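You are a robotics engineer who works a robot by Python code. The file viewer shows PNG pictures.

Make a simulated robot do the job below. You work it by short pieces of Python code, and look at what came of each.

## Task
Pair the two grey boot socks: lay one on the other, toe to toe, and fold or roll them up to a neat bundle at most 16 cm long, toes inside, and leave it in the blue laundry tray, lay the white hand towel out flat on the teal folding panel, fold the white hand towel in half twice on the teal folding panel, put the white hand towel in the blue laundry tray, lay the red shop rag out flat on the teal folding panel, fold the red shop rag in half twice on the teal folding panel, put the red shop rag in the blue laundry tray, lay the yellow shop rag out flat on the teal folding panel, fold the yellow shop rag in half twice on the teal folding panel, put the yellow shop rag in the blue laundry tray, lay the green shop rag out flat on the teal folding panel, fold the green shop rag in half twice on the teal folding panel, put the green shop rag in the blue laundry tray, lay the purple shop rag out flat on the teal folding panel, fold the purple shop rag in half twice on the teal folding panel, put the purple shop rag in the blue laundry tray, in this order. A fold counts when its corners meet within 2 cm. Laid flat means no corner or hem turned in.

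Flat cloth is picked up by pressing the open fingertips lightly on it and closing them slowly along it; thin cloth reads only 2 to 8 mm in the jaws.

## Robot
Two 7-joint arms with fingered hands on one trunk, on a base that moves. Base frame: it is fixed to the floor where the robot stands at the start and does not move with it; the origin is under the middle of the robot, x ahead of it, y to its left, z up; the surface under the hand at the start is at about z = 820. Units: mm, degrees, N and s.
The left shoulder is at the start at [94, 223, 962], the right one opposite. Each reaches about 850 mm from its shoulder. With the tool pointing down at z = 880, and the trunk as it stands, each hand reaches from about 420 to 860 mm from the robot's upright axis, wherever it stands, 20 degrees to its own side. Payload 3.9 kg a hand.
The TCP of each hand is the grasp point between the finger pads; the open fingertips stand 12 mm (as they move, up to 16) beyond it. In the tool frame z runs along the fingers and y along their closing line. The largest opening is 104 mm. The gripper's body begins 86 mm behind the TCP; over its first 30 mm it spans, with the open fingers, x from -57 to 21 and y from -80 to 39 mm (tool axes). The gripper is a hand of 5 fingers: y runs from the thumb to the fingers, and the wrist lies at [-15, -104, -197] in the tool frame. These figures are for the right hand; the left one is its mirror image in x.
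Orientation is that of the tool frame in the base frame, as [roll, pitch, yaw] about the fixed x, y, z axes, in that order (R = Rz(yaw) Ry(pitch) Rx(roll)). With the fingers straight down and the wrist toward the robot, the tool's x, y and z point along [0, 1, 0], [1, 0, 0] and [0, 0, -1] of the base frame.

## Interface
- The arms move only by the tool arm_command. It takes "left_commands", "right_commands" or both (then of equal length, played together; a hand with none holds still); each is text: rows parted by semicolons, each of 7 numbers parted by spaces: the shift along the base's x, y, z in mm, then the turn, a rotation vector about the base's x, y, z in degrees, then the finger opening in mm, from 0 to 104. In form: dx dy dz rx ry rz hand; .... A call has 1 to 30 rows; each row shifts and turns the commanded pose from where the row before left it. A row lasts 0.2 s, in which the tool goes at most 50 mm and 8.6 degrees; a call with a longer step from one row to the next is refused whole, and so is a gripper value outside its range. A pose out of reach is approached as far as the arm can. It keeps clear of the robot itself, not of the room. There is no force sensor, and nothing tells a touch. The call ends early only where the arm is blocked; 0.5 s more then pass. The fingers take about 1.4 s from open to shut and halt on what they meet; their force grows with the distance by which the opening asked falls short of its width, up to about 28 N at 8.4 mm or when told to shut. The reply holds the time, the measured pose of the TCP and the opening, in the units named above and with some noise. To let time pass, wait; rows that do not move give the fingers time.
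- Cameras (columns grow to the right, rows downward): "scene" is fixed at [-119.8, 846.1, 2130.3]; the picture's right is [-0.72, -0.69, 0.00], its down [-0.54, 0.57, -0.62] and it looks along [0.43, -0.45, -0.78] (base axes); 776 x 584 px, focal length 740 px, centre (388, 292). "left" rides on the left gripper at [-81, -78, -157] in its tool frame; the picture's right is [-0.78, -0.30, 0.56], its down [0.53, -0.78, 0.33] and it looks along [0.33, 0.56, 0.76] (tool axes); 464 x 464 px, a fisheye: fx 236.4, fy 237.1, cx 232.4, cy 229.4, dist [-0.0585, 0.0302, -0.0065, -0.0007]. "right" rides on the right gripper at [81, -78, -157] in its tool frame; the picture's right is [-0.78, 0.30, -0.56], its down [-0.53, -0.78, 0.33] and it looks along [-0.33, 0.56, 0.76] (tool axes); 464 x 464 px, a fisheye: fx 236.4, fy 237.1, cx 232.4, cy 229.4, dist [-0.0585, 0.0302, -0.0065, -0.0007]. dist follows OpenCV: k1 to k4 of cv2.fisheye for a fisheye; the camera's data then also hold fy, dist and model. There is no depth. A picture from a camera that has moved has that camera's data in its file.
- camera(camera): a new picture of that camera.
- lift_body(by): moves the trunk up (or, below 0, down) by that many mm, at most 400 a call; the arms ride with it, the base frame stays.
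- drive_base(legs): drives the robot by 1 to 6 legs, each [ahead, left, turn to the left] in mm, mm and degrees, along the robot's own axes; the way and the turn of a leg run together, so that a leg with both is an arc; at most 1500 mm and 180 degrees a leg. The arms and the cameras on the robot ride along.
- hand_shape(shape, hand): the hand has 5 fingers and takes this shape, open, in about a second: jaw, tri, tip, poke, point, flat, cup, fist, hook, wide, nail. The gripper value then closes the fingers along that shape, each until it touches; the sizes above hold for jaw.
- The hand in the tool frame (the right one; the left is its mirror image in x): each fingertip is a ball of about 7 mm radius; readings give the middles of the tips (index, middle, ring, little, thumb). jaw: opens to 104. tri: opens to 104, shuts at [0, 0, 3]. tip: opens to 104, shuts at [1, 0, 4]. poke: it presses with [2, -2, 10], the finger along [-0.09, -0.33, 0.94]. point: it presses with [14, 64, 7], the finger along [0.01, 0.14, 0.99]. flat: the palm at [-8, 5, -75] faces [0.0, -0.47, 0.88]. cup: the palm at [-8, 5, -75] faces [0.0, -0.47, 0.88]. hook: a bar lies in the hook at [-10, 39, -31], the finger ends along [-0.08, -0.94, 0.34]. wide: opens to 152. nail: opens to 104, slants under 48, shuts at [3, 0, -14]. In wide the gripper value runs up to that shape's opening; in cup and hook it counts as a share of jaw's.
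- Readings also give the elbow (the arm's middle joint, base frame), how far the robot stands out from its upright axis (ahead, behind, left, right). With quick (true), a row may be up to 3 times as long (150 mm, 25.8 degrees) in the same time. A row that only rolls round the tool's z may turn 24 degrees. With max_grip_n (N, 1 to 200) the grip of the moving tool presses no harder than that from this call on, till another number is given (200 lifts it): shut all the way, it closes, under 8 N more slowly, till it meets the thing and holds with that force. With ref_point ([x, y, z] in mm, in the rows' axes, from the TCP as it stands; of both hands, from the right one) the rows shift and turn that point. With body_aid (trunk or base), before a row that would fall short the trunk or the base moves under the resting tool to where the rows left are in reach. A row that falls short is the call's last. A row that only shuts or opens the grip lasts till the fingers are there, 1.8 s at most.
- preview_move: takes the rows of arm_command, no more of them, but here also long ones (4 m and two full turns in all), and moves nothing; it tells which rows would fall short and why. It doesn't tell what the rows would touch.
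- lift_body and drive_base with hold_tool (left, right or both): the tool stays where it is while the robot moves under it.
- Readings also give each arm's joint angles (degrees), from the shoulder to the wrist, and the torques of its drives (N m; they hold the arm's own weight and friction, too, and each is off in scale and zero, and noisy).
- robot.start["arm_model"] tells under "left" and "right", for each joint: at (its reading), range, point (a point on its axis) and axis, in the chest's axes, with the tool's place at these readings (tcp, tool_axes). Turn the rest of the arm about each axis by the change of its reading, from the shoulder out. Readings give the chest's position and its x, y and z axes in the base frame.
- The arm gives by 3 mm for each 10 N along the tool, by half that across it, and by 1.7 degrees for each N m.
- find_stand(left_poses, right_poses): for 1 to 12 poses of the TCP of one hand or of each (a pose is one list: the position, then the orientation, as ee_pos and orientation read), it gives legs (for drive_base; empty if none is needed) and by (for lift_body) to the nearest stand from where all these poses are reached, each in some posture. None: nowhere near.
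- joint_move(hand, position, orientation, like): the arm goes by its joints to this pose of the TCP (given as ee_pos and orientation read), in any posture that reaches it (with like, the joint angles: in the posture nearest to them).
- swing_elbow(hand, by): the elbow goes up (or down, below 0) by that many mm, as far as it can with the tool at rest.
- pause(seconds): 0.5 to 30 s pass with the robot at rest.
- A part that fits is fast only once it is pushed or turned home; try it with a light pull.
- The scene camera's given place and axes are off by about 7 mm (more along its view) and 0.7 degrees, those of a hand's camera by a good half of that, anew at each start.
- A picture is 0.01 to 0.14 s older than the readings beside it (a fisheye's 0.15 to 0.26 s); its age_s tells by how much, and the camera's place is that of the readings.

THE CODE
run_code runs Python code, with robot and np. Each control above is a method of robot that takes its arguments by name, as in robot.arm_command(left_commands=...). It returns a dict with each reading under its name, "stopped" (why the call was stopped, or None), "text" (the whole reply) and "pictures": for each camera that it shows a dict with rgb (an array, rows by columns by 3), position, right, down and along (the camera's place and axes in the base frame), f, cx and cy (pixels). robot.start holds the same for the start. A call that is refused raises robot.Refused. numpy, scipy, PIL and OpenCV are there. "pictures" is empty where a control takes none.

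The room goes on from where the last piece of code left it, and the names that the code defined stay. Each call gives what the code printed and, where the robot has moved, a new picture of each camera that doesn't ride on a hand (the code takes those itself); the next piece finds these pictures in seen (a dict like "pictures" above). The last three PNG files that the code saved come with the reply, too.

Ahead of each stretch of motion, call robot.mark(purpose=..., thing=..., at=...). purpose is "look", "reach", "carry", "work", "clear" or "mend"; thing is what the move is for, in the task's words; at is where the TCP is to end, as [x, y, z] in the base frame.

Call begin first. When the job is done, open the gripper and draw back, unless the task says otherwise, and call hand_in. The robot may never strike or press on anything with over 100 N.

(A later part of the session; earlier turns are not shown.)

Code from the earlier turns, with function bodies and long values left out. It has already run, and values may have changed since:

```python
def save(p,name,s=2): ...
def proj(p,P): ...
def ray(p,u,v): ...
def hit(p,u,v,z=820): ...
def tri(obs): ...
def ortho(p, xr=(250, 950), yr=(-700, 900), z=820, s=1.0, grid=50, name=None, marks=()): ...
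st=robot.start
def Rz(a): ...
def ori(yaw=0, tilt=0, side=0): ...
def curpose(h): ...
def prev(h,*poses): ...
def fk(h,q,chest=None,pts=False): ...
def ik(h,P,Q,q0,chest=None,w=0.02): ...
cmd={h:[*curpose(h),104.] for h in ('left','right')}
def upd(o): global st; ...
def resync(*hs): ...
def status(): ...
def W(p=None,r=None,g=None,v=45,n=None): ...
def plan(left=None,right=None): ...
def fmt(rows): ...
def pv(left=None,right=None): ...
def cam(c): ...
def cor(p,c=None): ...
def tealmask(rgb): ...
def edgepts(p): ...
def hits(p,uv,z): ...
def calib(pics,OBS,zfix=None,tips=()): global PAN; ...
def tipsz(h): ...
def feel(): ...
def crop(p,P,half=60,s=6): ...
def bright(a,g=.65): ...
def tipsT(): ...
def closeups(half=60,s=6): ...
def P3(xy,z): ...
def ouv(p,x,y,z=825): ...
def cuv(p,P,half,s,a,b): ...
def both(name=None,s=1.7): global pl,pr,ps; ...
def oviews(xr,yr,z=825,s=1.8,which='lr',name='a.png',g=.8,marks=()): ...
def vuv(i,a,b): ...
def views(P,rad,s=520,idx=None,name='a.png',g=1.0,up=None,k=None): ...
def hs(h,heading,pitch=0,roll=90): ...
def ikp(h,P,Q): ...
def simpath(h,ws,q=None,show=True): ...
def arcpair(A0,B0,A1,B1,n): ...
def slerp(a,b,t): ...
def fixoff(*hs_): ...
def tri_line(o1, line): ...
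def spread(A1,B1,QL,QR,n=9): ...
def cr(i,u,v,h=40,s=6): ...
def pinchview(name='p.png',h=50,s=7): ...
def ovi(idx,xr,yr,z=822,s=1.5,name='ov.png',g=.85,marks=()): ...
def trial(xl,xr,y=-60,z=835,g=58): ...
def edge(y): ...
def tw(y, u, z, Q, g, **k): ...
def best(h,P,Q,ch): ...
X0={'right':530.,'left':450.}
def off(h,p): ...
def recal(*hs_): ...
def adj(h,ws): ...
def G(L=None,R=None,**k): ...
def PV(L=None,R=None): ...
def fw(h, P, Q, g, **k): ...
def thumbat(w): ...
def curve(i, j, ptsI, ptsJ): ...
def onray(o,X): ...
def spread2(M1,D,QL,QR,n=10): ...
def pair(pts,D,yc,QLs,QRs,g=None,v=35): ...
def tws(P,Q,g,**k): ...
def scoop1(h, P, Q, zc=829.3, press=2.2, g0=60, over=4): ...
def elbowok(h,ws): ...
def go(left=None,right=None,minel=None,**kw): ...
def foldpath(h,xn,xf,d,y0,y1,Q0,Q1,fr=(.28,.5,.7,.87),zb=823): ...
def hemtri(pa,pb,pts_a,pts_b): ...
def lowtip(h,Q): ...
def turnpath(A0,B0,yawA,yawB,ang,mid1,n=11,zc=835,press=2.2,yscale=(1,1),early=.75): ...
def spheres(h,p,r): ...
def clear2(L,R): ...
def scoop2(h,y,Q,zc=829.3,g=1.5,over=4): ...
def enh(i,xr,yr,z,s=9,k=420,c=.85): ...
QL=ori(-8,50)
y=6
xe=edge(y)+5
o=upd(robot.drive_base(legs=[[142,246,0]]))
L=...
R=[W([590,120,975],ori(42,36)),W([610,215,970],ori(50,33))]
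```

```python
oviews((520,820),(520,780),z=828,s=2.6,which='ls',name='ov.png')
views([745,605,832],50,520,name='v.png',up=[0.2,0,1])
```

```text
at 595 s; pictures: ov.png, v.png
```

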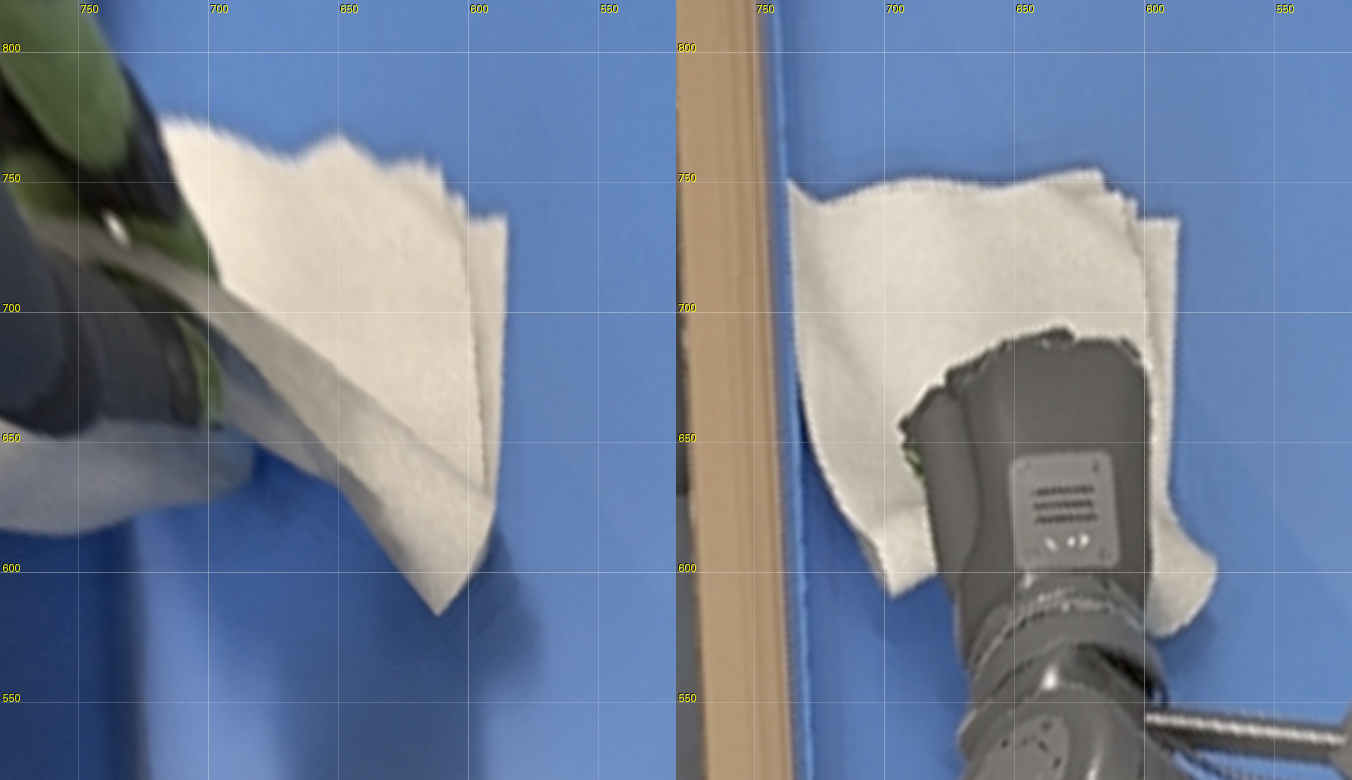

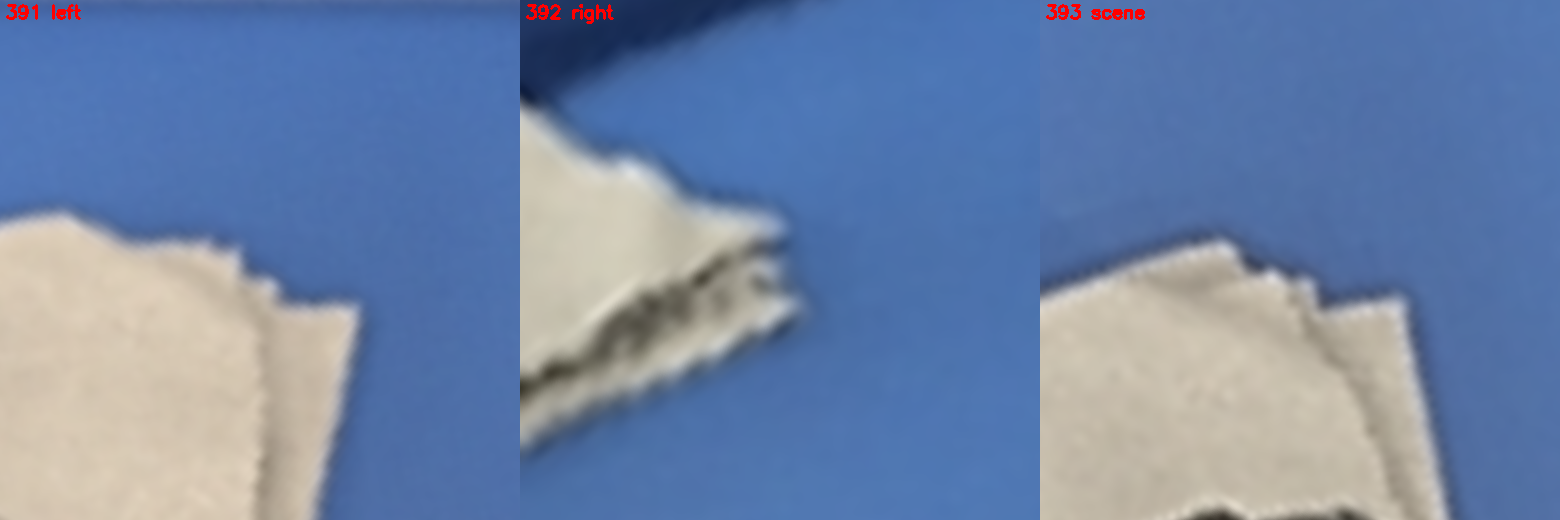

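```python
robot.mark(purpose='mend',thing='white hand towel',at=[672,612,985])
L=[W([620,622,945],ori(3,20),v=18),W([672,612,985],ori(3,12),v=18),W(n=2)]
print(PV(L,None));G(L,None)
both('b.png');views([700,610,890],130,780,idx=[-2,-1],name='v.png',up=[0,0,1]);oviews((560,820),(500,760),z=828,s=2.6,which='ls',name='ov.png')
```

```text
left maxerr 0 min elbow z 994 min wrist z 1042 q [61, 44, -33, 82, 43, -71, 20] elbow [263.0, 691.0, 1028.0] wrist [528.0, 620.0, 1157.0]
every row is in reach
t=596.9 rows 10
left [670.7 607.6 987. ] err [-1.3 -4.4  1.4] ang 0.3 gap 0.2 elbow [266.0, 695.0, 1030.0] q [61, 45, -33, 84, 43, -72, 22]
right [608.2 213.8 970.9] err [-1.8 -1.2  0.5] ang 0.3 gap 45.8 elbow [292.0, -161.0, 1015.0] q [63, 38, -58, 98, 66, -34, 1]
at 597 s; pictures: scene, b.png, v.png, ov.png
```

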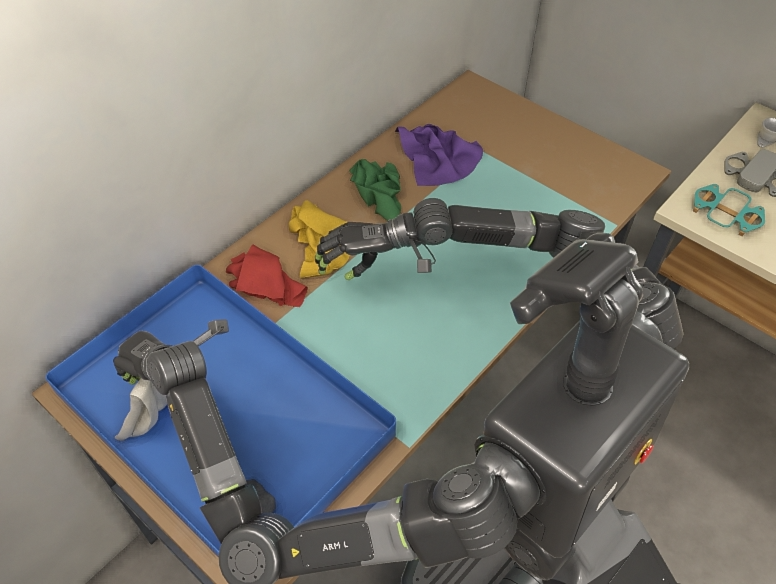

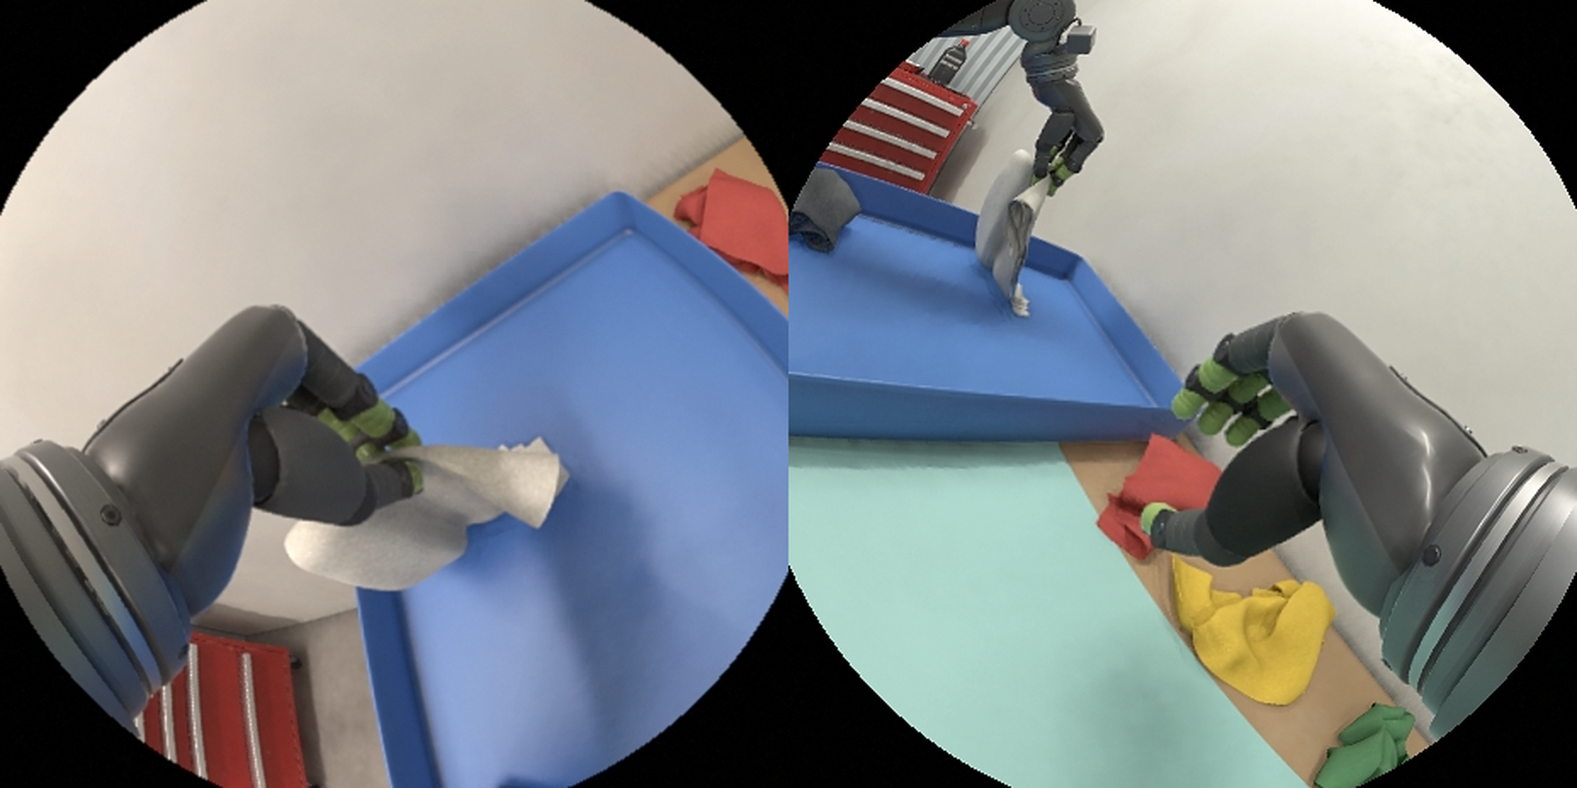

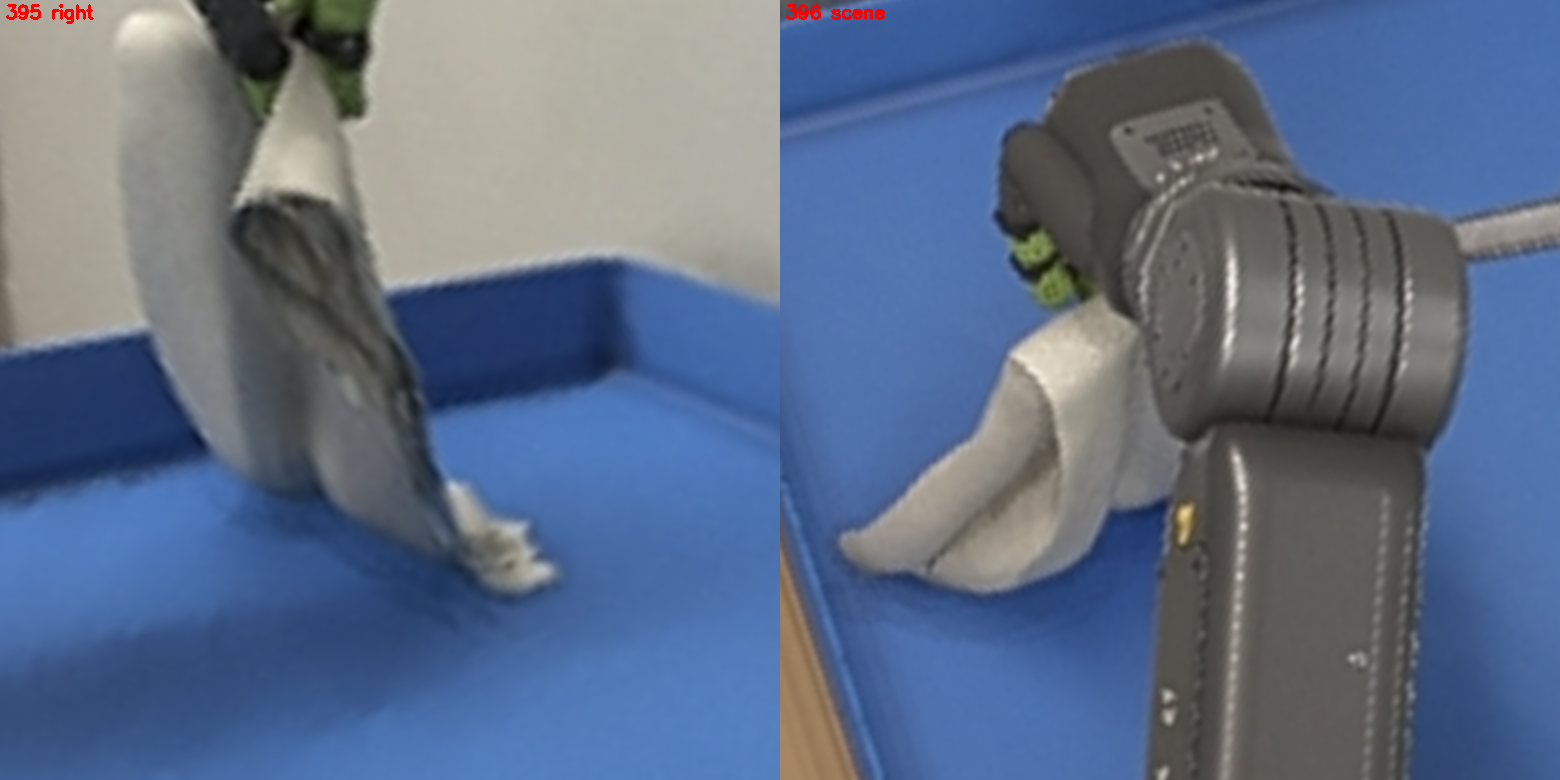

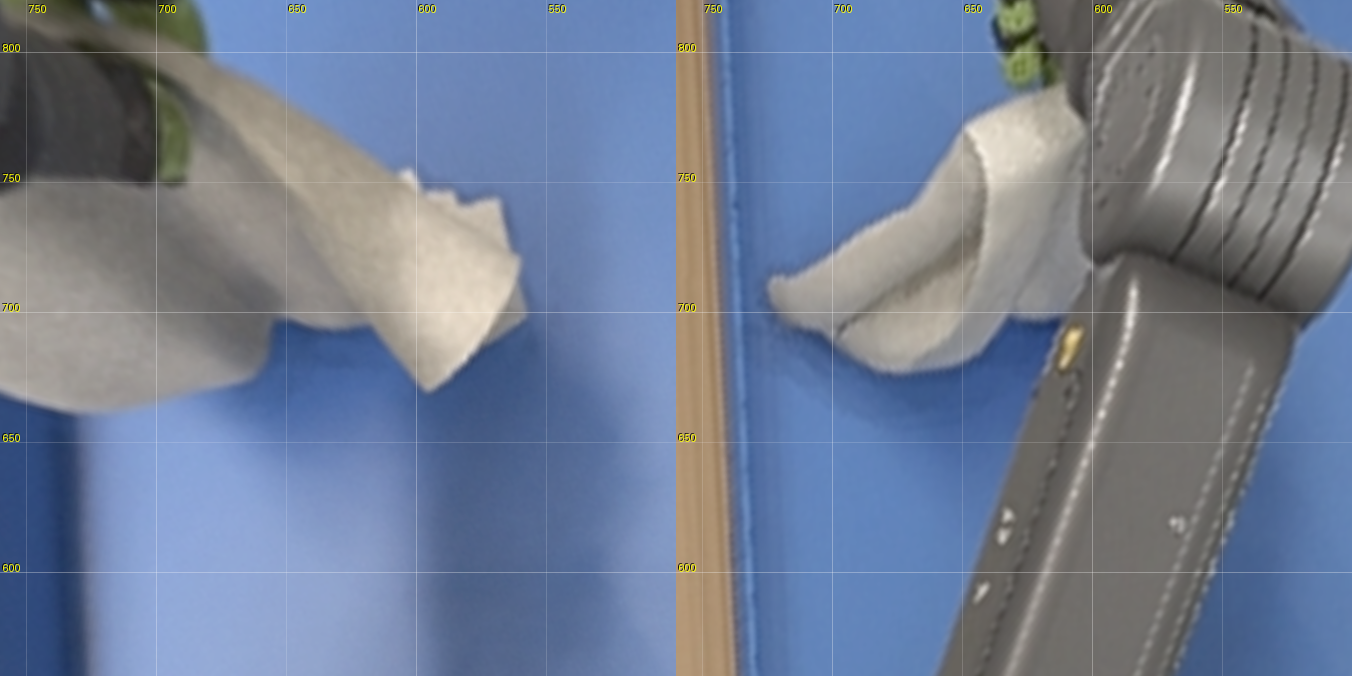

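```python
robot.mark(purpose='mend',thing='white hand towel',at=[610,540,1060])
L=[W([650,580,1045],ori(3,0),v=22),W([600,540,1062],ori(3,-22),v=18),W(n=2)]
print(clear2(L,[W()]*3),PV(L,None));G(L,None);robot.pause(seconds=1)
both('b.png');views([600,540,960],130,780,idx=[-2,-1],name='v.png',up=[0,0,1])
```

```text
left maxerr 0 min elbow z 1039 min wrist z 1179 q [84, 31, -40, 66, 53, -112, 21] elbow [337.0, 628.0, 1113.0] wrist [576.0, 554.0, 1284.0]
(292, 7) every row is in reach
t=599.6 rows 10
left [ 598.5  538.  1064.3] err [-1.5 -2.   2.4] ang 0.3 gap 0.2 elbow [337.0, 639.0, 1118.0] q [86, 33, -44, 68, 57, -111, 24]
right [608.3 213.7 970.8] err [-1.7 -1.3  0.4] ang 0.3 gap 45.8 elbow [292.0, -163.0, 1017.0] q [63, 38, -58, 98, 66, -34, 1]
at 601 s; pictures: scene, b.png, v.png
```

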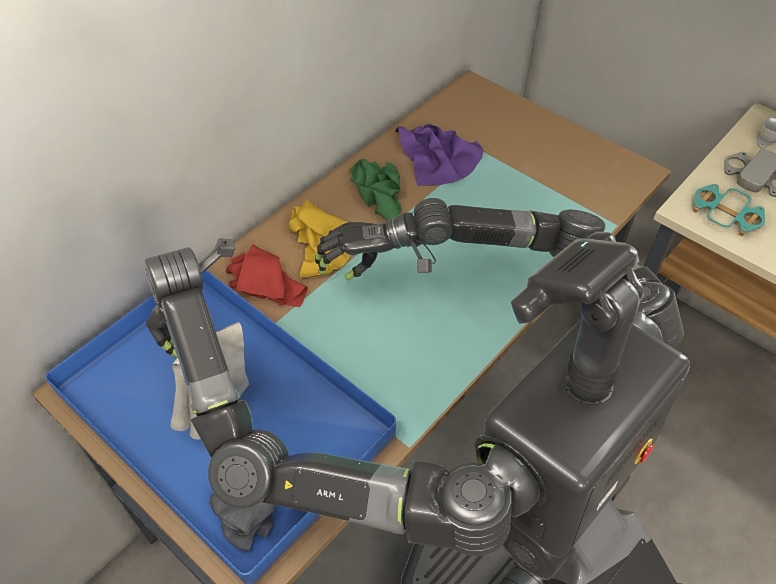

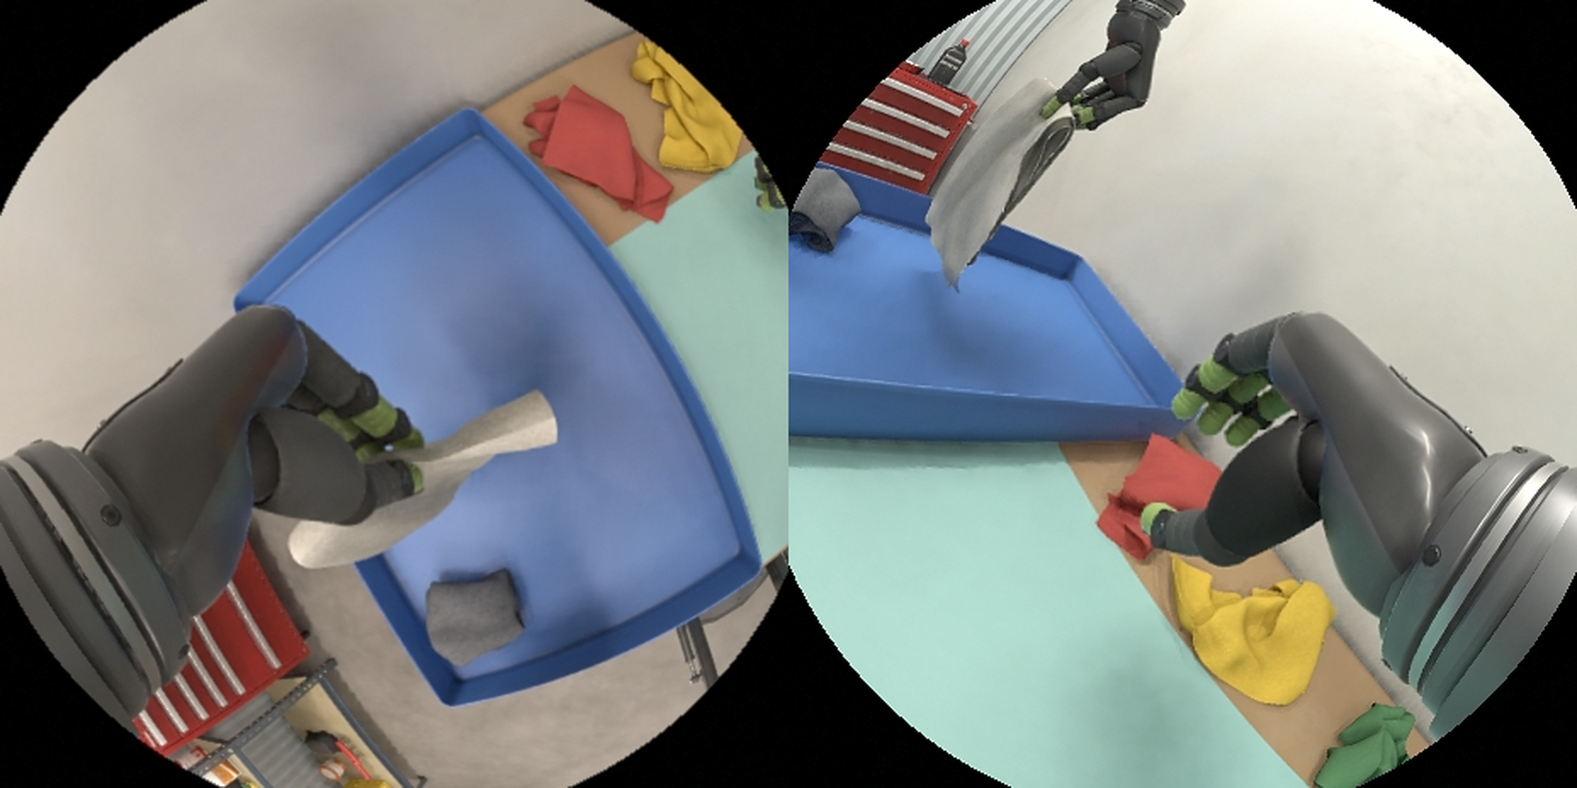

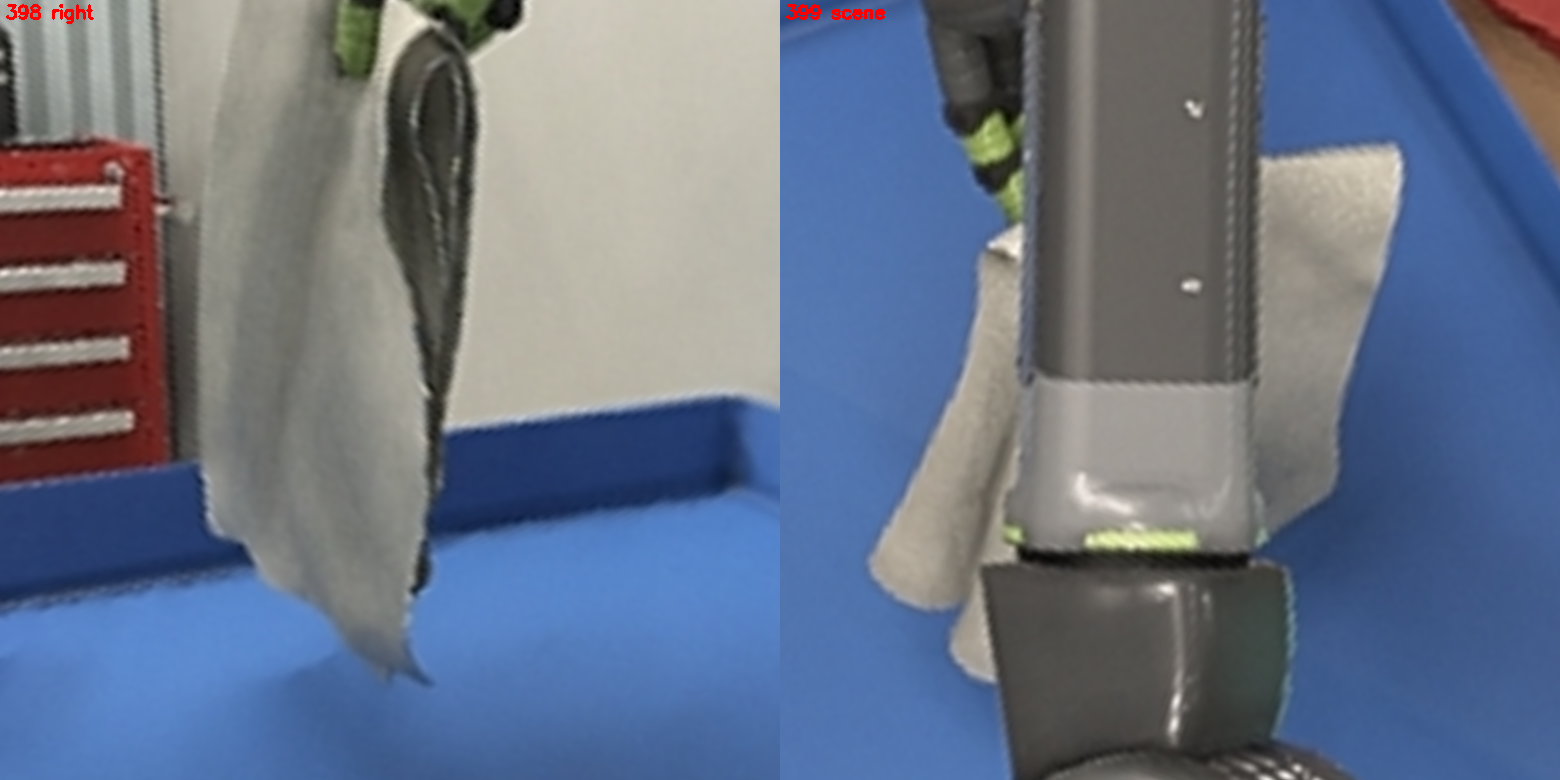

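```python
robot.mark(purpose='carry',thing='white hand towel',at=[520,632,845])
L=[W([690,615,1062],ori(3,-14),v=28),W([718,630,1040],ori(3,-12),v=14),W([712,630,1022],v=9),W([672,630,1002],v=14),W([615,630,950],ori(3,-8),v=16),W([572,630,902],ori(3,-4),v=16)]
print(PV(L,None));G(L,None)
both('b.png');views([640,620,860],130,780,idx=[-2,-1],name='v.png',up=[0,0,1]);oviews((520,800),(500,760),z=828,s=2.6,which='ls',name='ov.png')
```

```text
left maxerr 114 min elbow z 1128 min wrist z 1116 q [90, 23, -42, 3, 56, -81, -22] elbow [359.0, 585.0, 1140.0] wrist [636.0, 708.0, 1116.0]
left hand would fall short: row 8 (row 8: the arm is stretched; short by 4.0 mm and 0.0 degrees; another posture of the arm reaches the last pose; with body_aid the robot looks for a place from which the rows are in reach)
Traceback (most recent call last):
  File "code208", line 3, in <module>
    print(PV(L,None));G(L,None)
                      ~^^^^^^^^
  File "code140", line 9, in G
    def G(L=None,R=None,**k): return go(adj('left',L),adj('right',R),**k)
                                     ~~^^^^^^^^^^^^^^^^^^^^^^^^^^^^^^^^^^
  File "code157", line 13, in go
    return _go(left,right,**kw)
  File "code5", line 55, in go
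    if 'every row is in reach' not in t or 'short' in t: raise RuntimeError('preview: '+t)
                                                         ^^^^^^^^^^^^^^^^^^^^^^^^^^^^^^^^^
RuntimeError: preview: left hand would fall short: row 8 (row 8: the arm is stretched; short by 4.0 mm and 0.0 degrees; another posture of the arm reaches the last pose; with body_aid the robot looks for a place from which the rows are in reach)
at 602 s; pictures: scene
```

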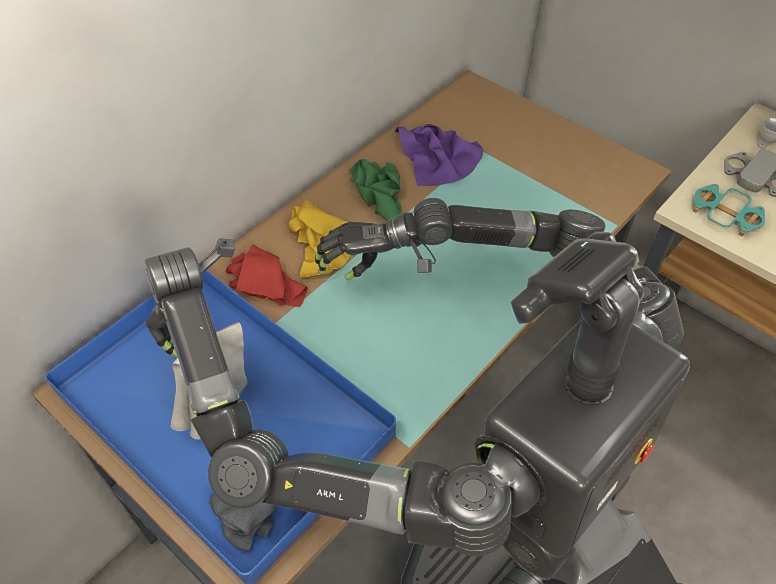

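```python
L=[W([680,612,1062],ori(3,-12),v=28),W([710,628,1040],ori(3,-8),v=14),W([706,628,1022],v=9),W([668,628,1002],ori(3,-11),v=14),W([612,628,950],ori(3,-10),v=16),W([570,628,902],ori(3,-6),v=16)]
print(PV(L,None));G(L,None)
both('b.png');views([640,620,860],130,780,idx=[-2,-1],name='v.png',up=[0,0,1]);oviews((520,800),(500,760),z=828,s=2.6,which='ls',name='ov.png')
```

```text
left maxerr 0 min elbow z 1035 min wrist z 1109 q [54, 57, -39, 92, 56, -78, 26] elbow [209.0, 736.0, 1035.0] wrist [486.0, 639.0, 1109.0]
every row is in reach
t=607.1 rows 24
left [568.7 624.5 905.3] err [-1.3 -3.5  3.7] ang 0.2 gap 0.2 elbow [207.0, 740.0, 1034.0] q [54, 58, -40, 94, 56, -78, 27]
right [607.9 214.2 971.1] err [-2.1 -0.8  0.7] ang 0.3 gap 45.8 elbow [292.0, -162.0, 1020.0] q [64, 38, -59, 98, 66, -33, 1]
at 607 s; pictures: scene, b.png, v.png, ov.png
```

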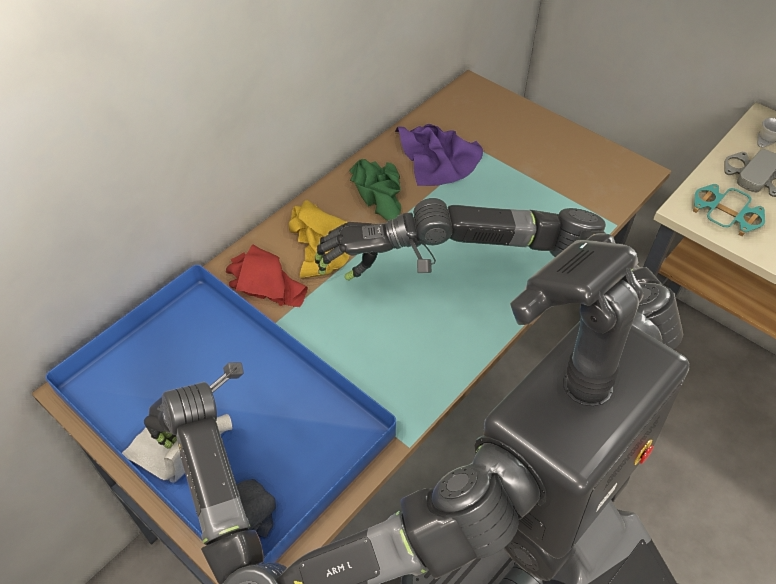

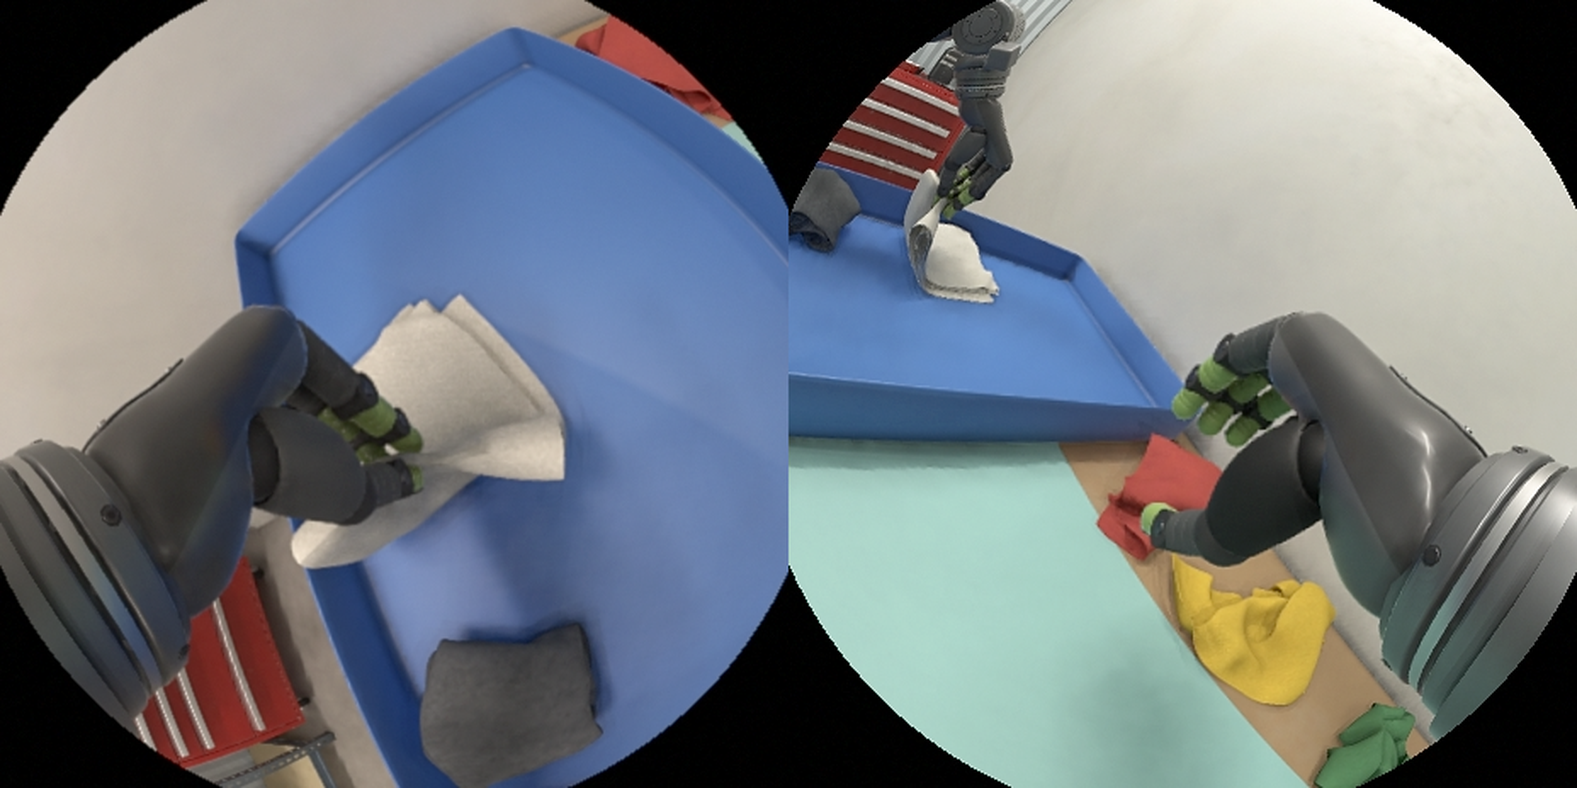

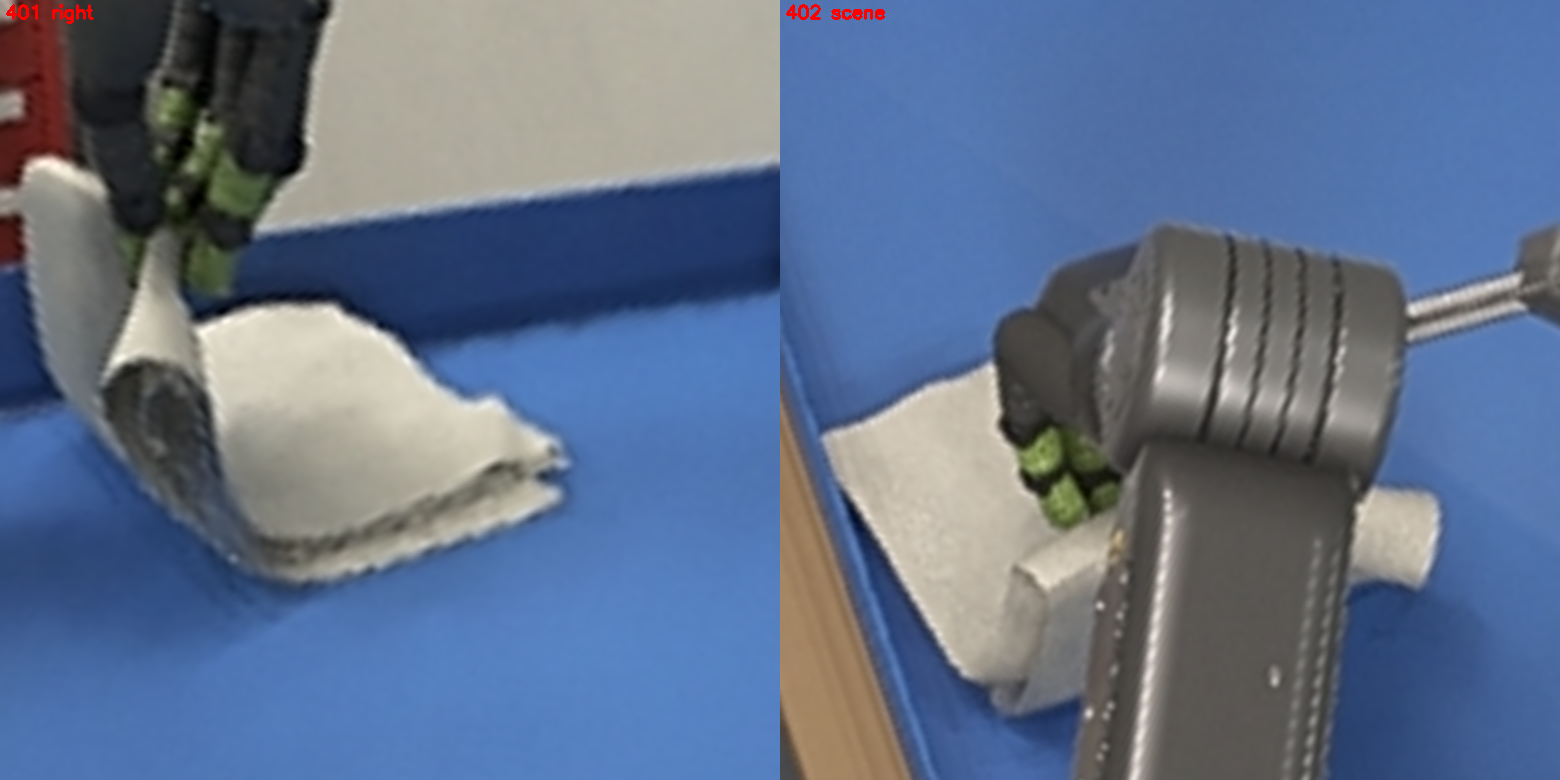

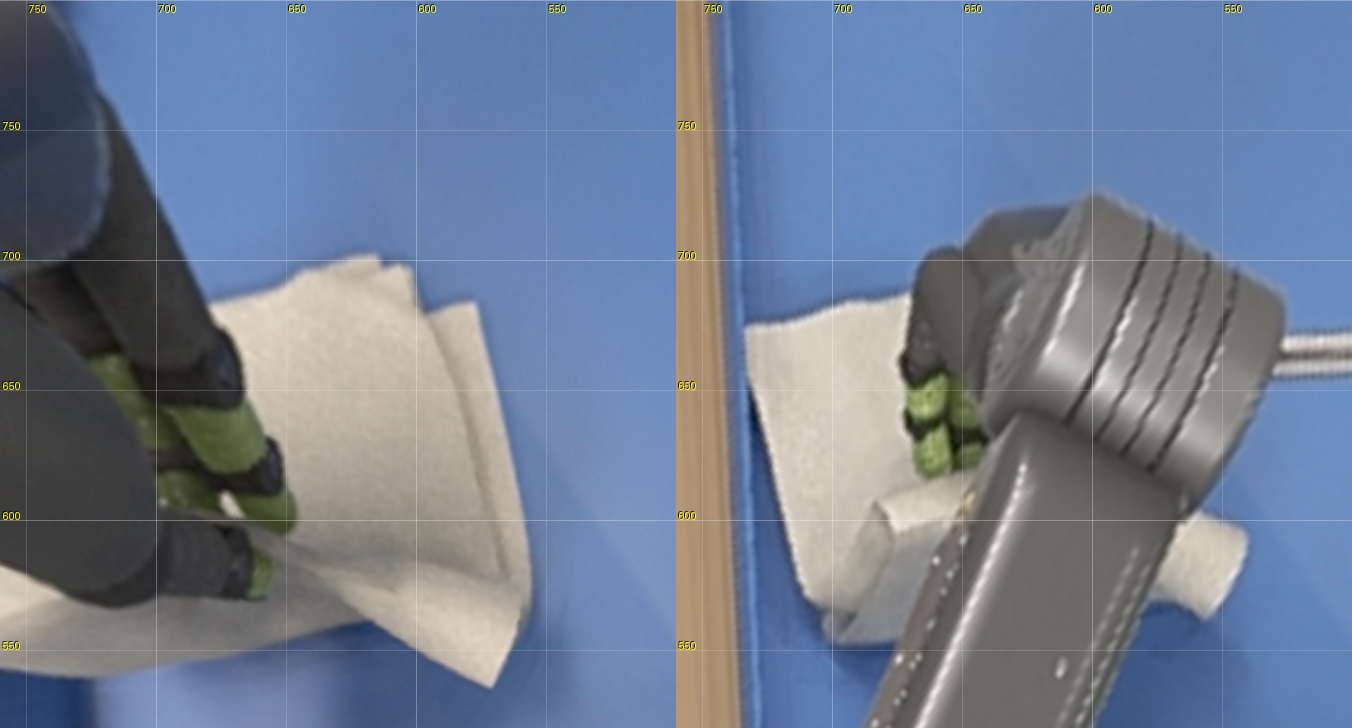

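```python
L=[W([545,615,872],ori(3,4),v=14),W([522,606,846],ori(3,16),v=12),W(n=1)]
print(PV(L,None));G(L,None)
both('b.png');views([600,610,850],130,780,idx=[-2,-1],name='v.png',up=[0,0,1]);oviews((480,760),(500,760),z=828,s=2.6,which='ls',name='ov.png')
```

```text
left maxerr 0 min elbow z 1030 min wrist z 1006 q [24, 70, -35, 115, 26, -49, 56] elbow [112.0, 774.0, 1032.0] wrist [367.0, 613.0, 1006.0]
every row is in reach
t=609.2 rows 8
left [519.6 604.6 846.7] err [-2.4 -1.4  1.6] ang 0.2 gap 0.2 elbow [113.0, 776.0, 1042.0] q [26, 72, -38, 117, 25, -49, 58]
right [608.2 214.  970.9] err [-1.8 -1.   0.5] ang 0.3 gap 45.8 elbow [291.0, -166.0, 1021.0] q [64, 38, -59, 98, 66, -33, 1]
at 609 s; pictures: scene, b.png, v.png, ov.png
```

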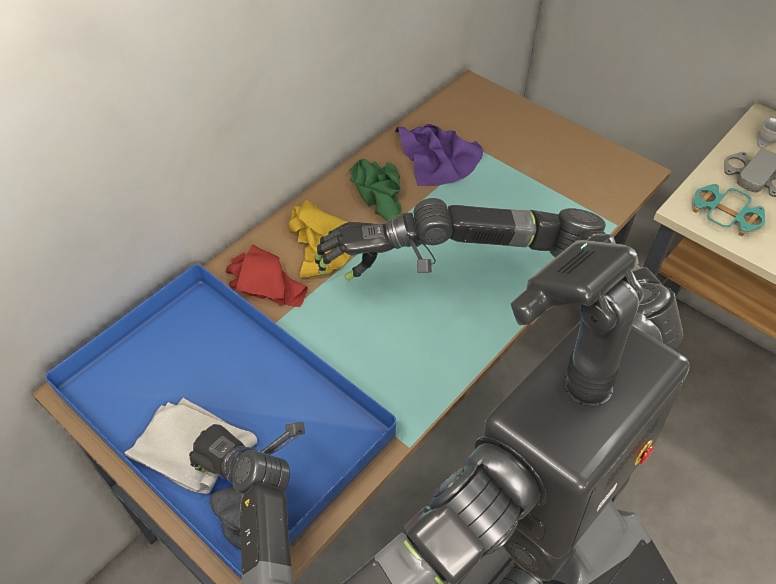

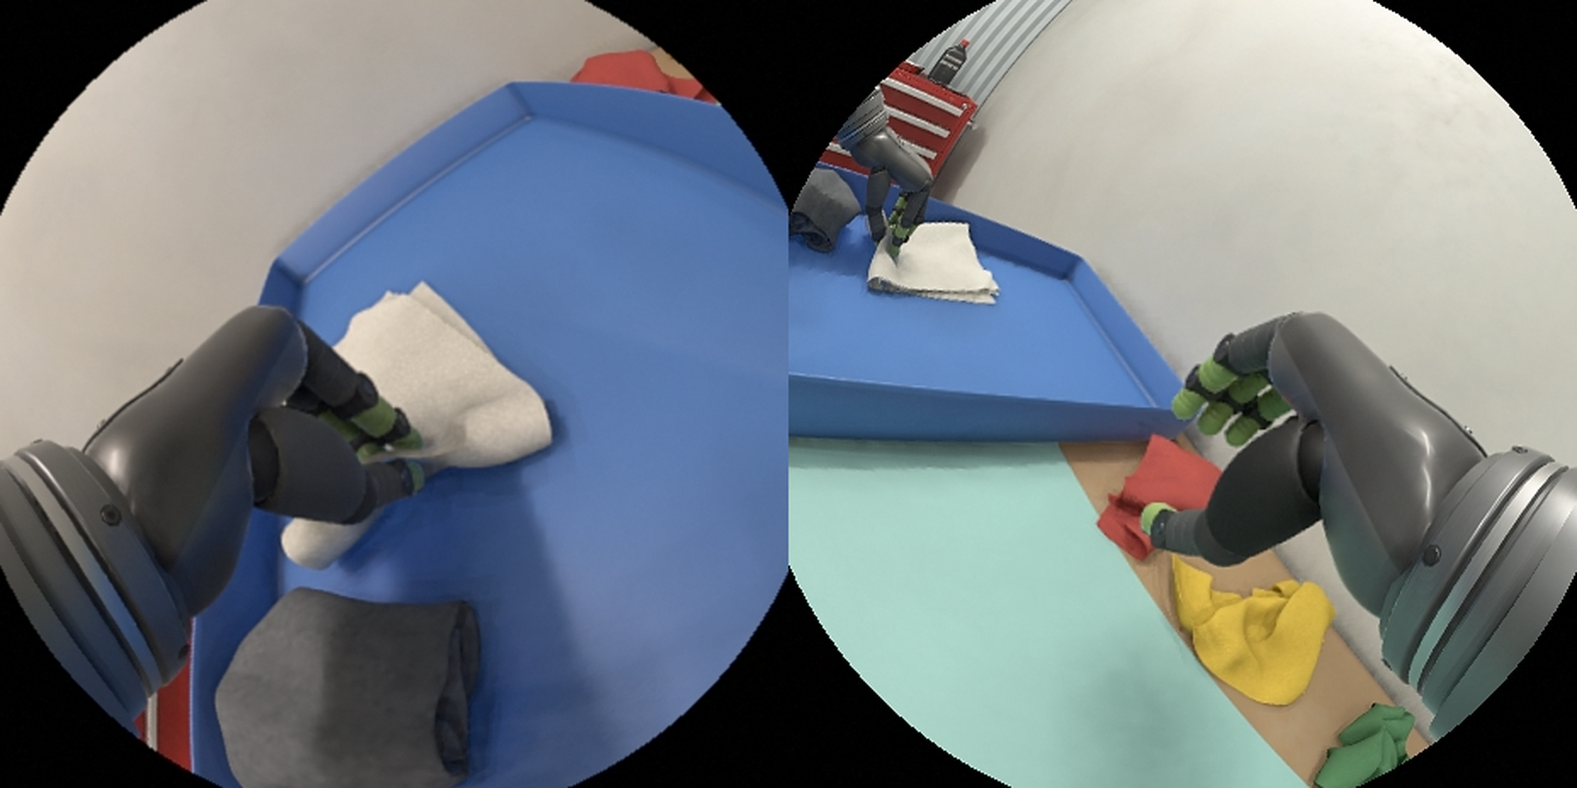

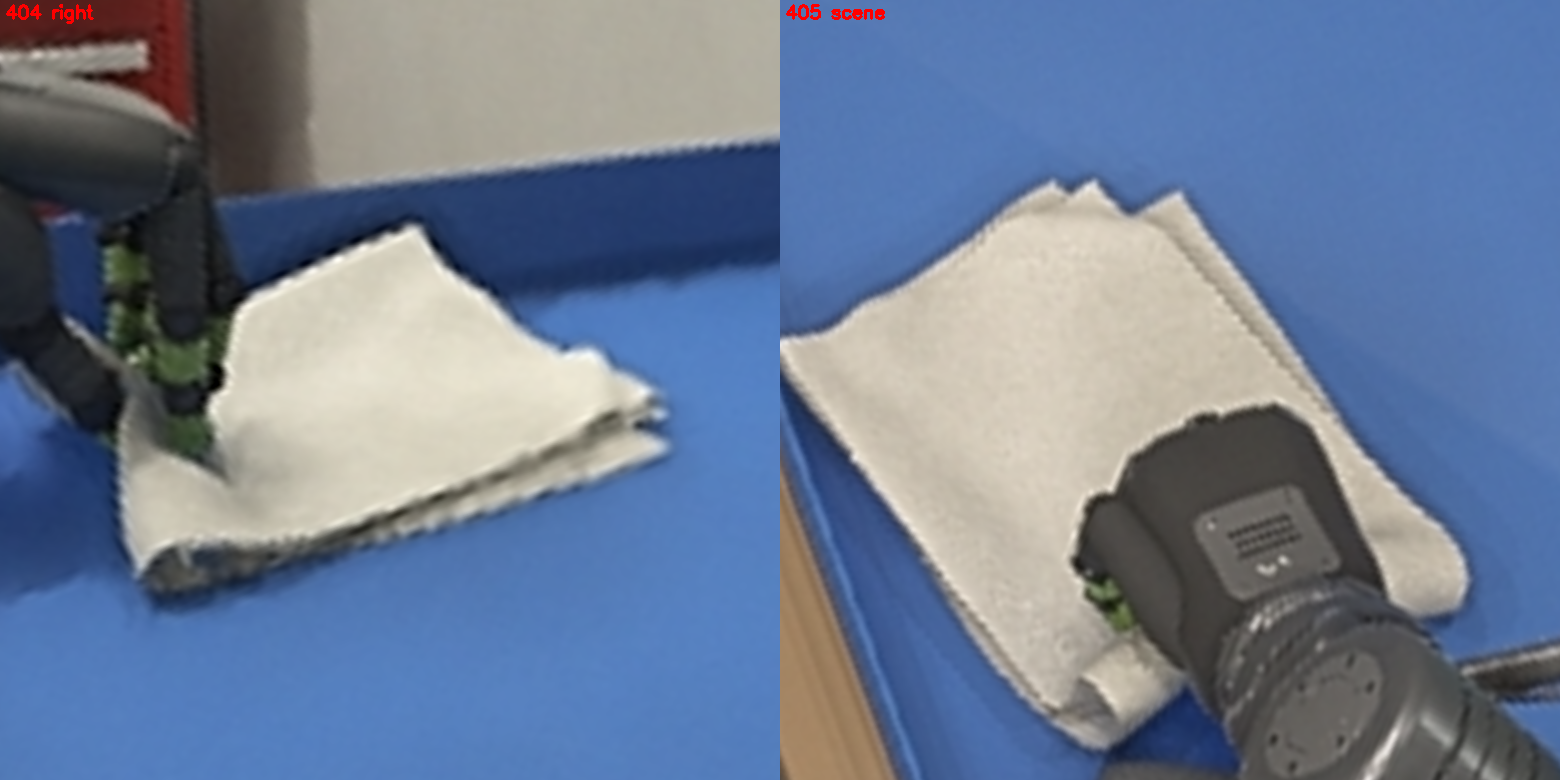

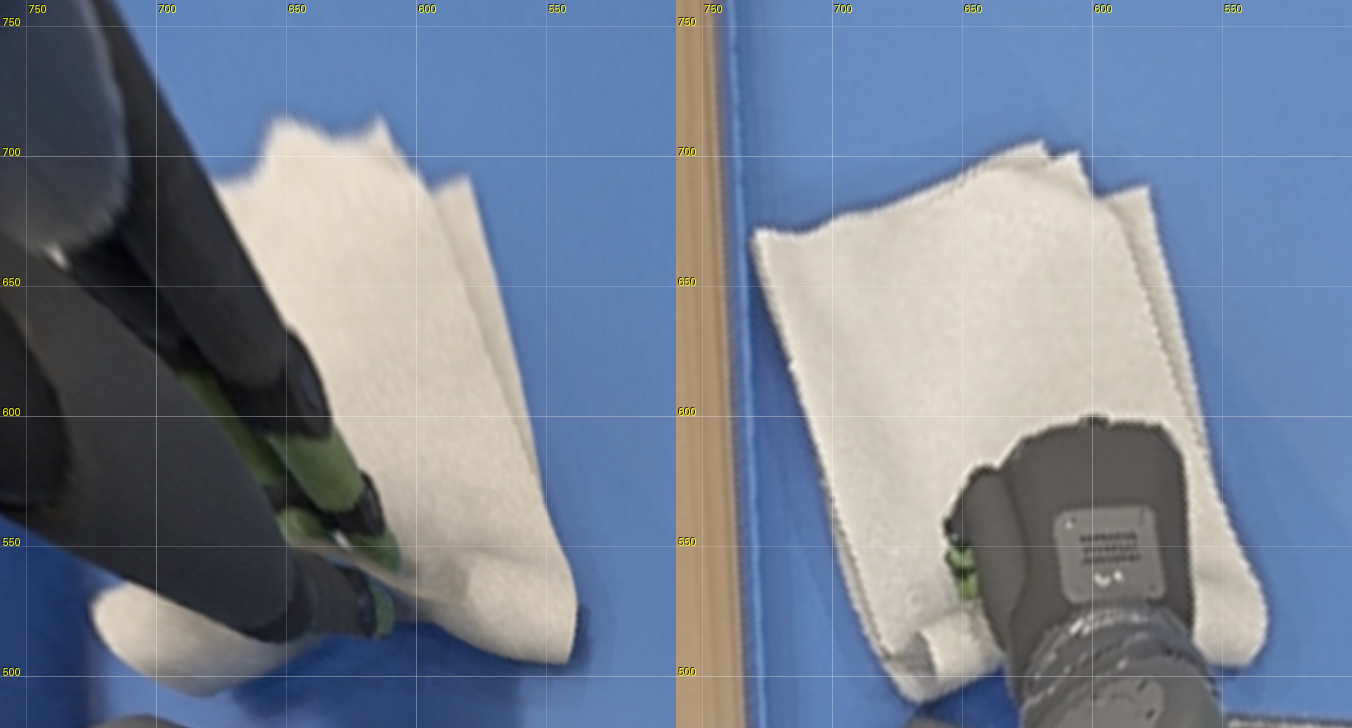

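```python
import datetime, inspect
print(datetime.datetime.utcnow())
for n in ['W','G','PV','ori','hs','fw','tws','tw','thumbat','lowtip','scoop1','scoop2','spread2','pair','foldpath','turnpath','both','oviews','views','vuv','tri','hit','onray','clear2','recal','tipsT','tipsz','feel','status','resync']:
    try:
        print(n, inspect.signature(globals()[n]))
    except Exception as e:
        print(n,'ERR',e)
status()
pl,pr,ps=both('b.png')
```

```text
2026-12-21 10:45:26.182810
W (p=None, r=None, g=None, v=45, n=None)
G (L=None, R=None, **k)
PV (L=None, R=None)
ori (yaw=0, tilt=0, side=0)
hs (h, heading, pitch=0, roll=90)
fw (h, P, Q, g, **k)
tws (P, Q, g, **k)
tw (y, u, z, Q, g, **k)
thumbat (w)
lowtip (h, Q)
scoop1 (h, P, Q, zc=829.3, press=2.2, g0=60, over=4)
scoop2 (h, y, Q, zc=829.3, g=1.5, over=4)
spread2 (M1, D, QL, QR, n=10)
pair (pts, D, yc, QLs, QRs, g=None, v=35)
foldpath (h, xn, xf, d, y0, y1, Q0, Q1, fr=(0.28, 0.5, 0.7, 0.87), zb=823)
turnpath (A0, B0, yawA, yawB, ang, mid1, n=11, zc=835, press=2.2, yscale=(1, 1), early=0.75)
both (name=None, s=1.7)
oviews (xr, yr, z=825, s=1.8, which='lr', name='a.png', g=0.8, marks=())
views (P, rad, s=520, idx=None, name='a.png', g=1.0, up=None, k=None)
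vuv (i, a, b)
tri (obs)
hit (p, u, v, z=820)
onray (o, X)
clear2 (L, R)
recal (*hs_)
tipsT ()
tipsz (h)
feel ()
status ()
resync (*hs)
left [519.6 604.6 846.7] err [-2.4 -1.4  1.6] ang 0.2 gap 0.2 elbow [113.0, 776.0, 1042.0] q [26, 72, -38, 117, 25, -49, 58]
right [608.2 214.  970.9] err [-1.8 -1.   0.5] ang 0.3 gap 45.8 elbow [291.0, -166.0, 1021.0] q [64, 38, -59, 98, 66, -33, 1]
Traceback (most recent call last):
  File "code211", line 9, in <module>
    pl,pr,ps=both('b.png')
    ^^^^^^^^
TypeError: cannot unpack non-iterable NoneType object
at 609 s; pictures: b.png
```

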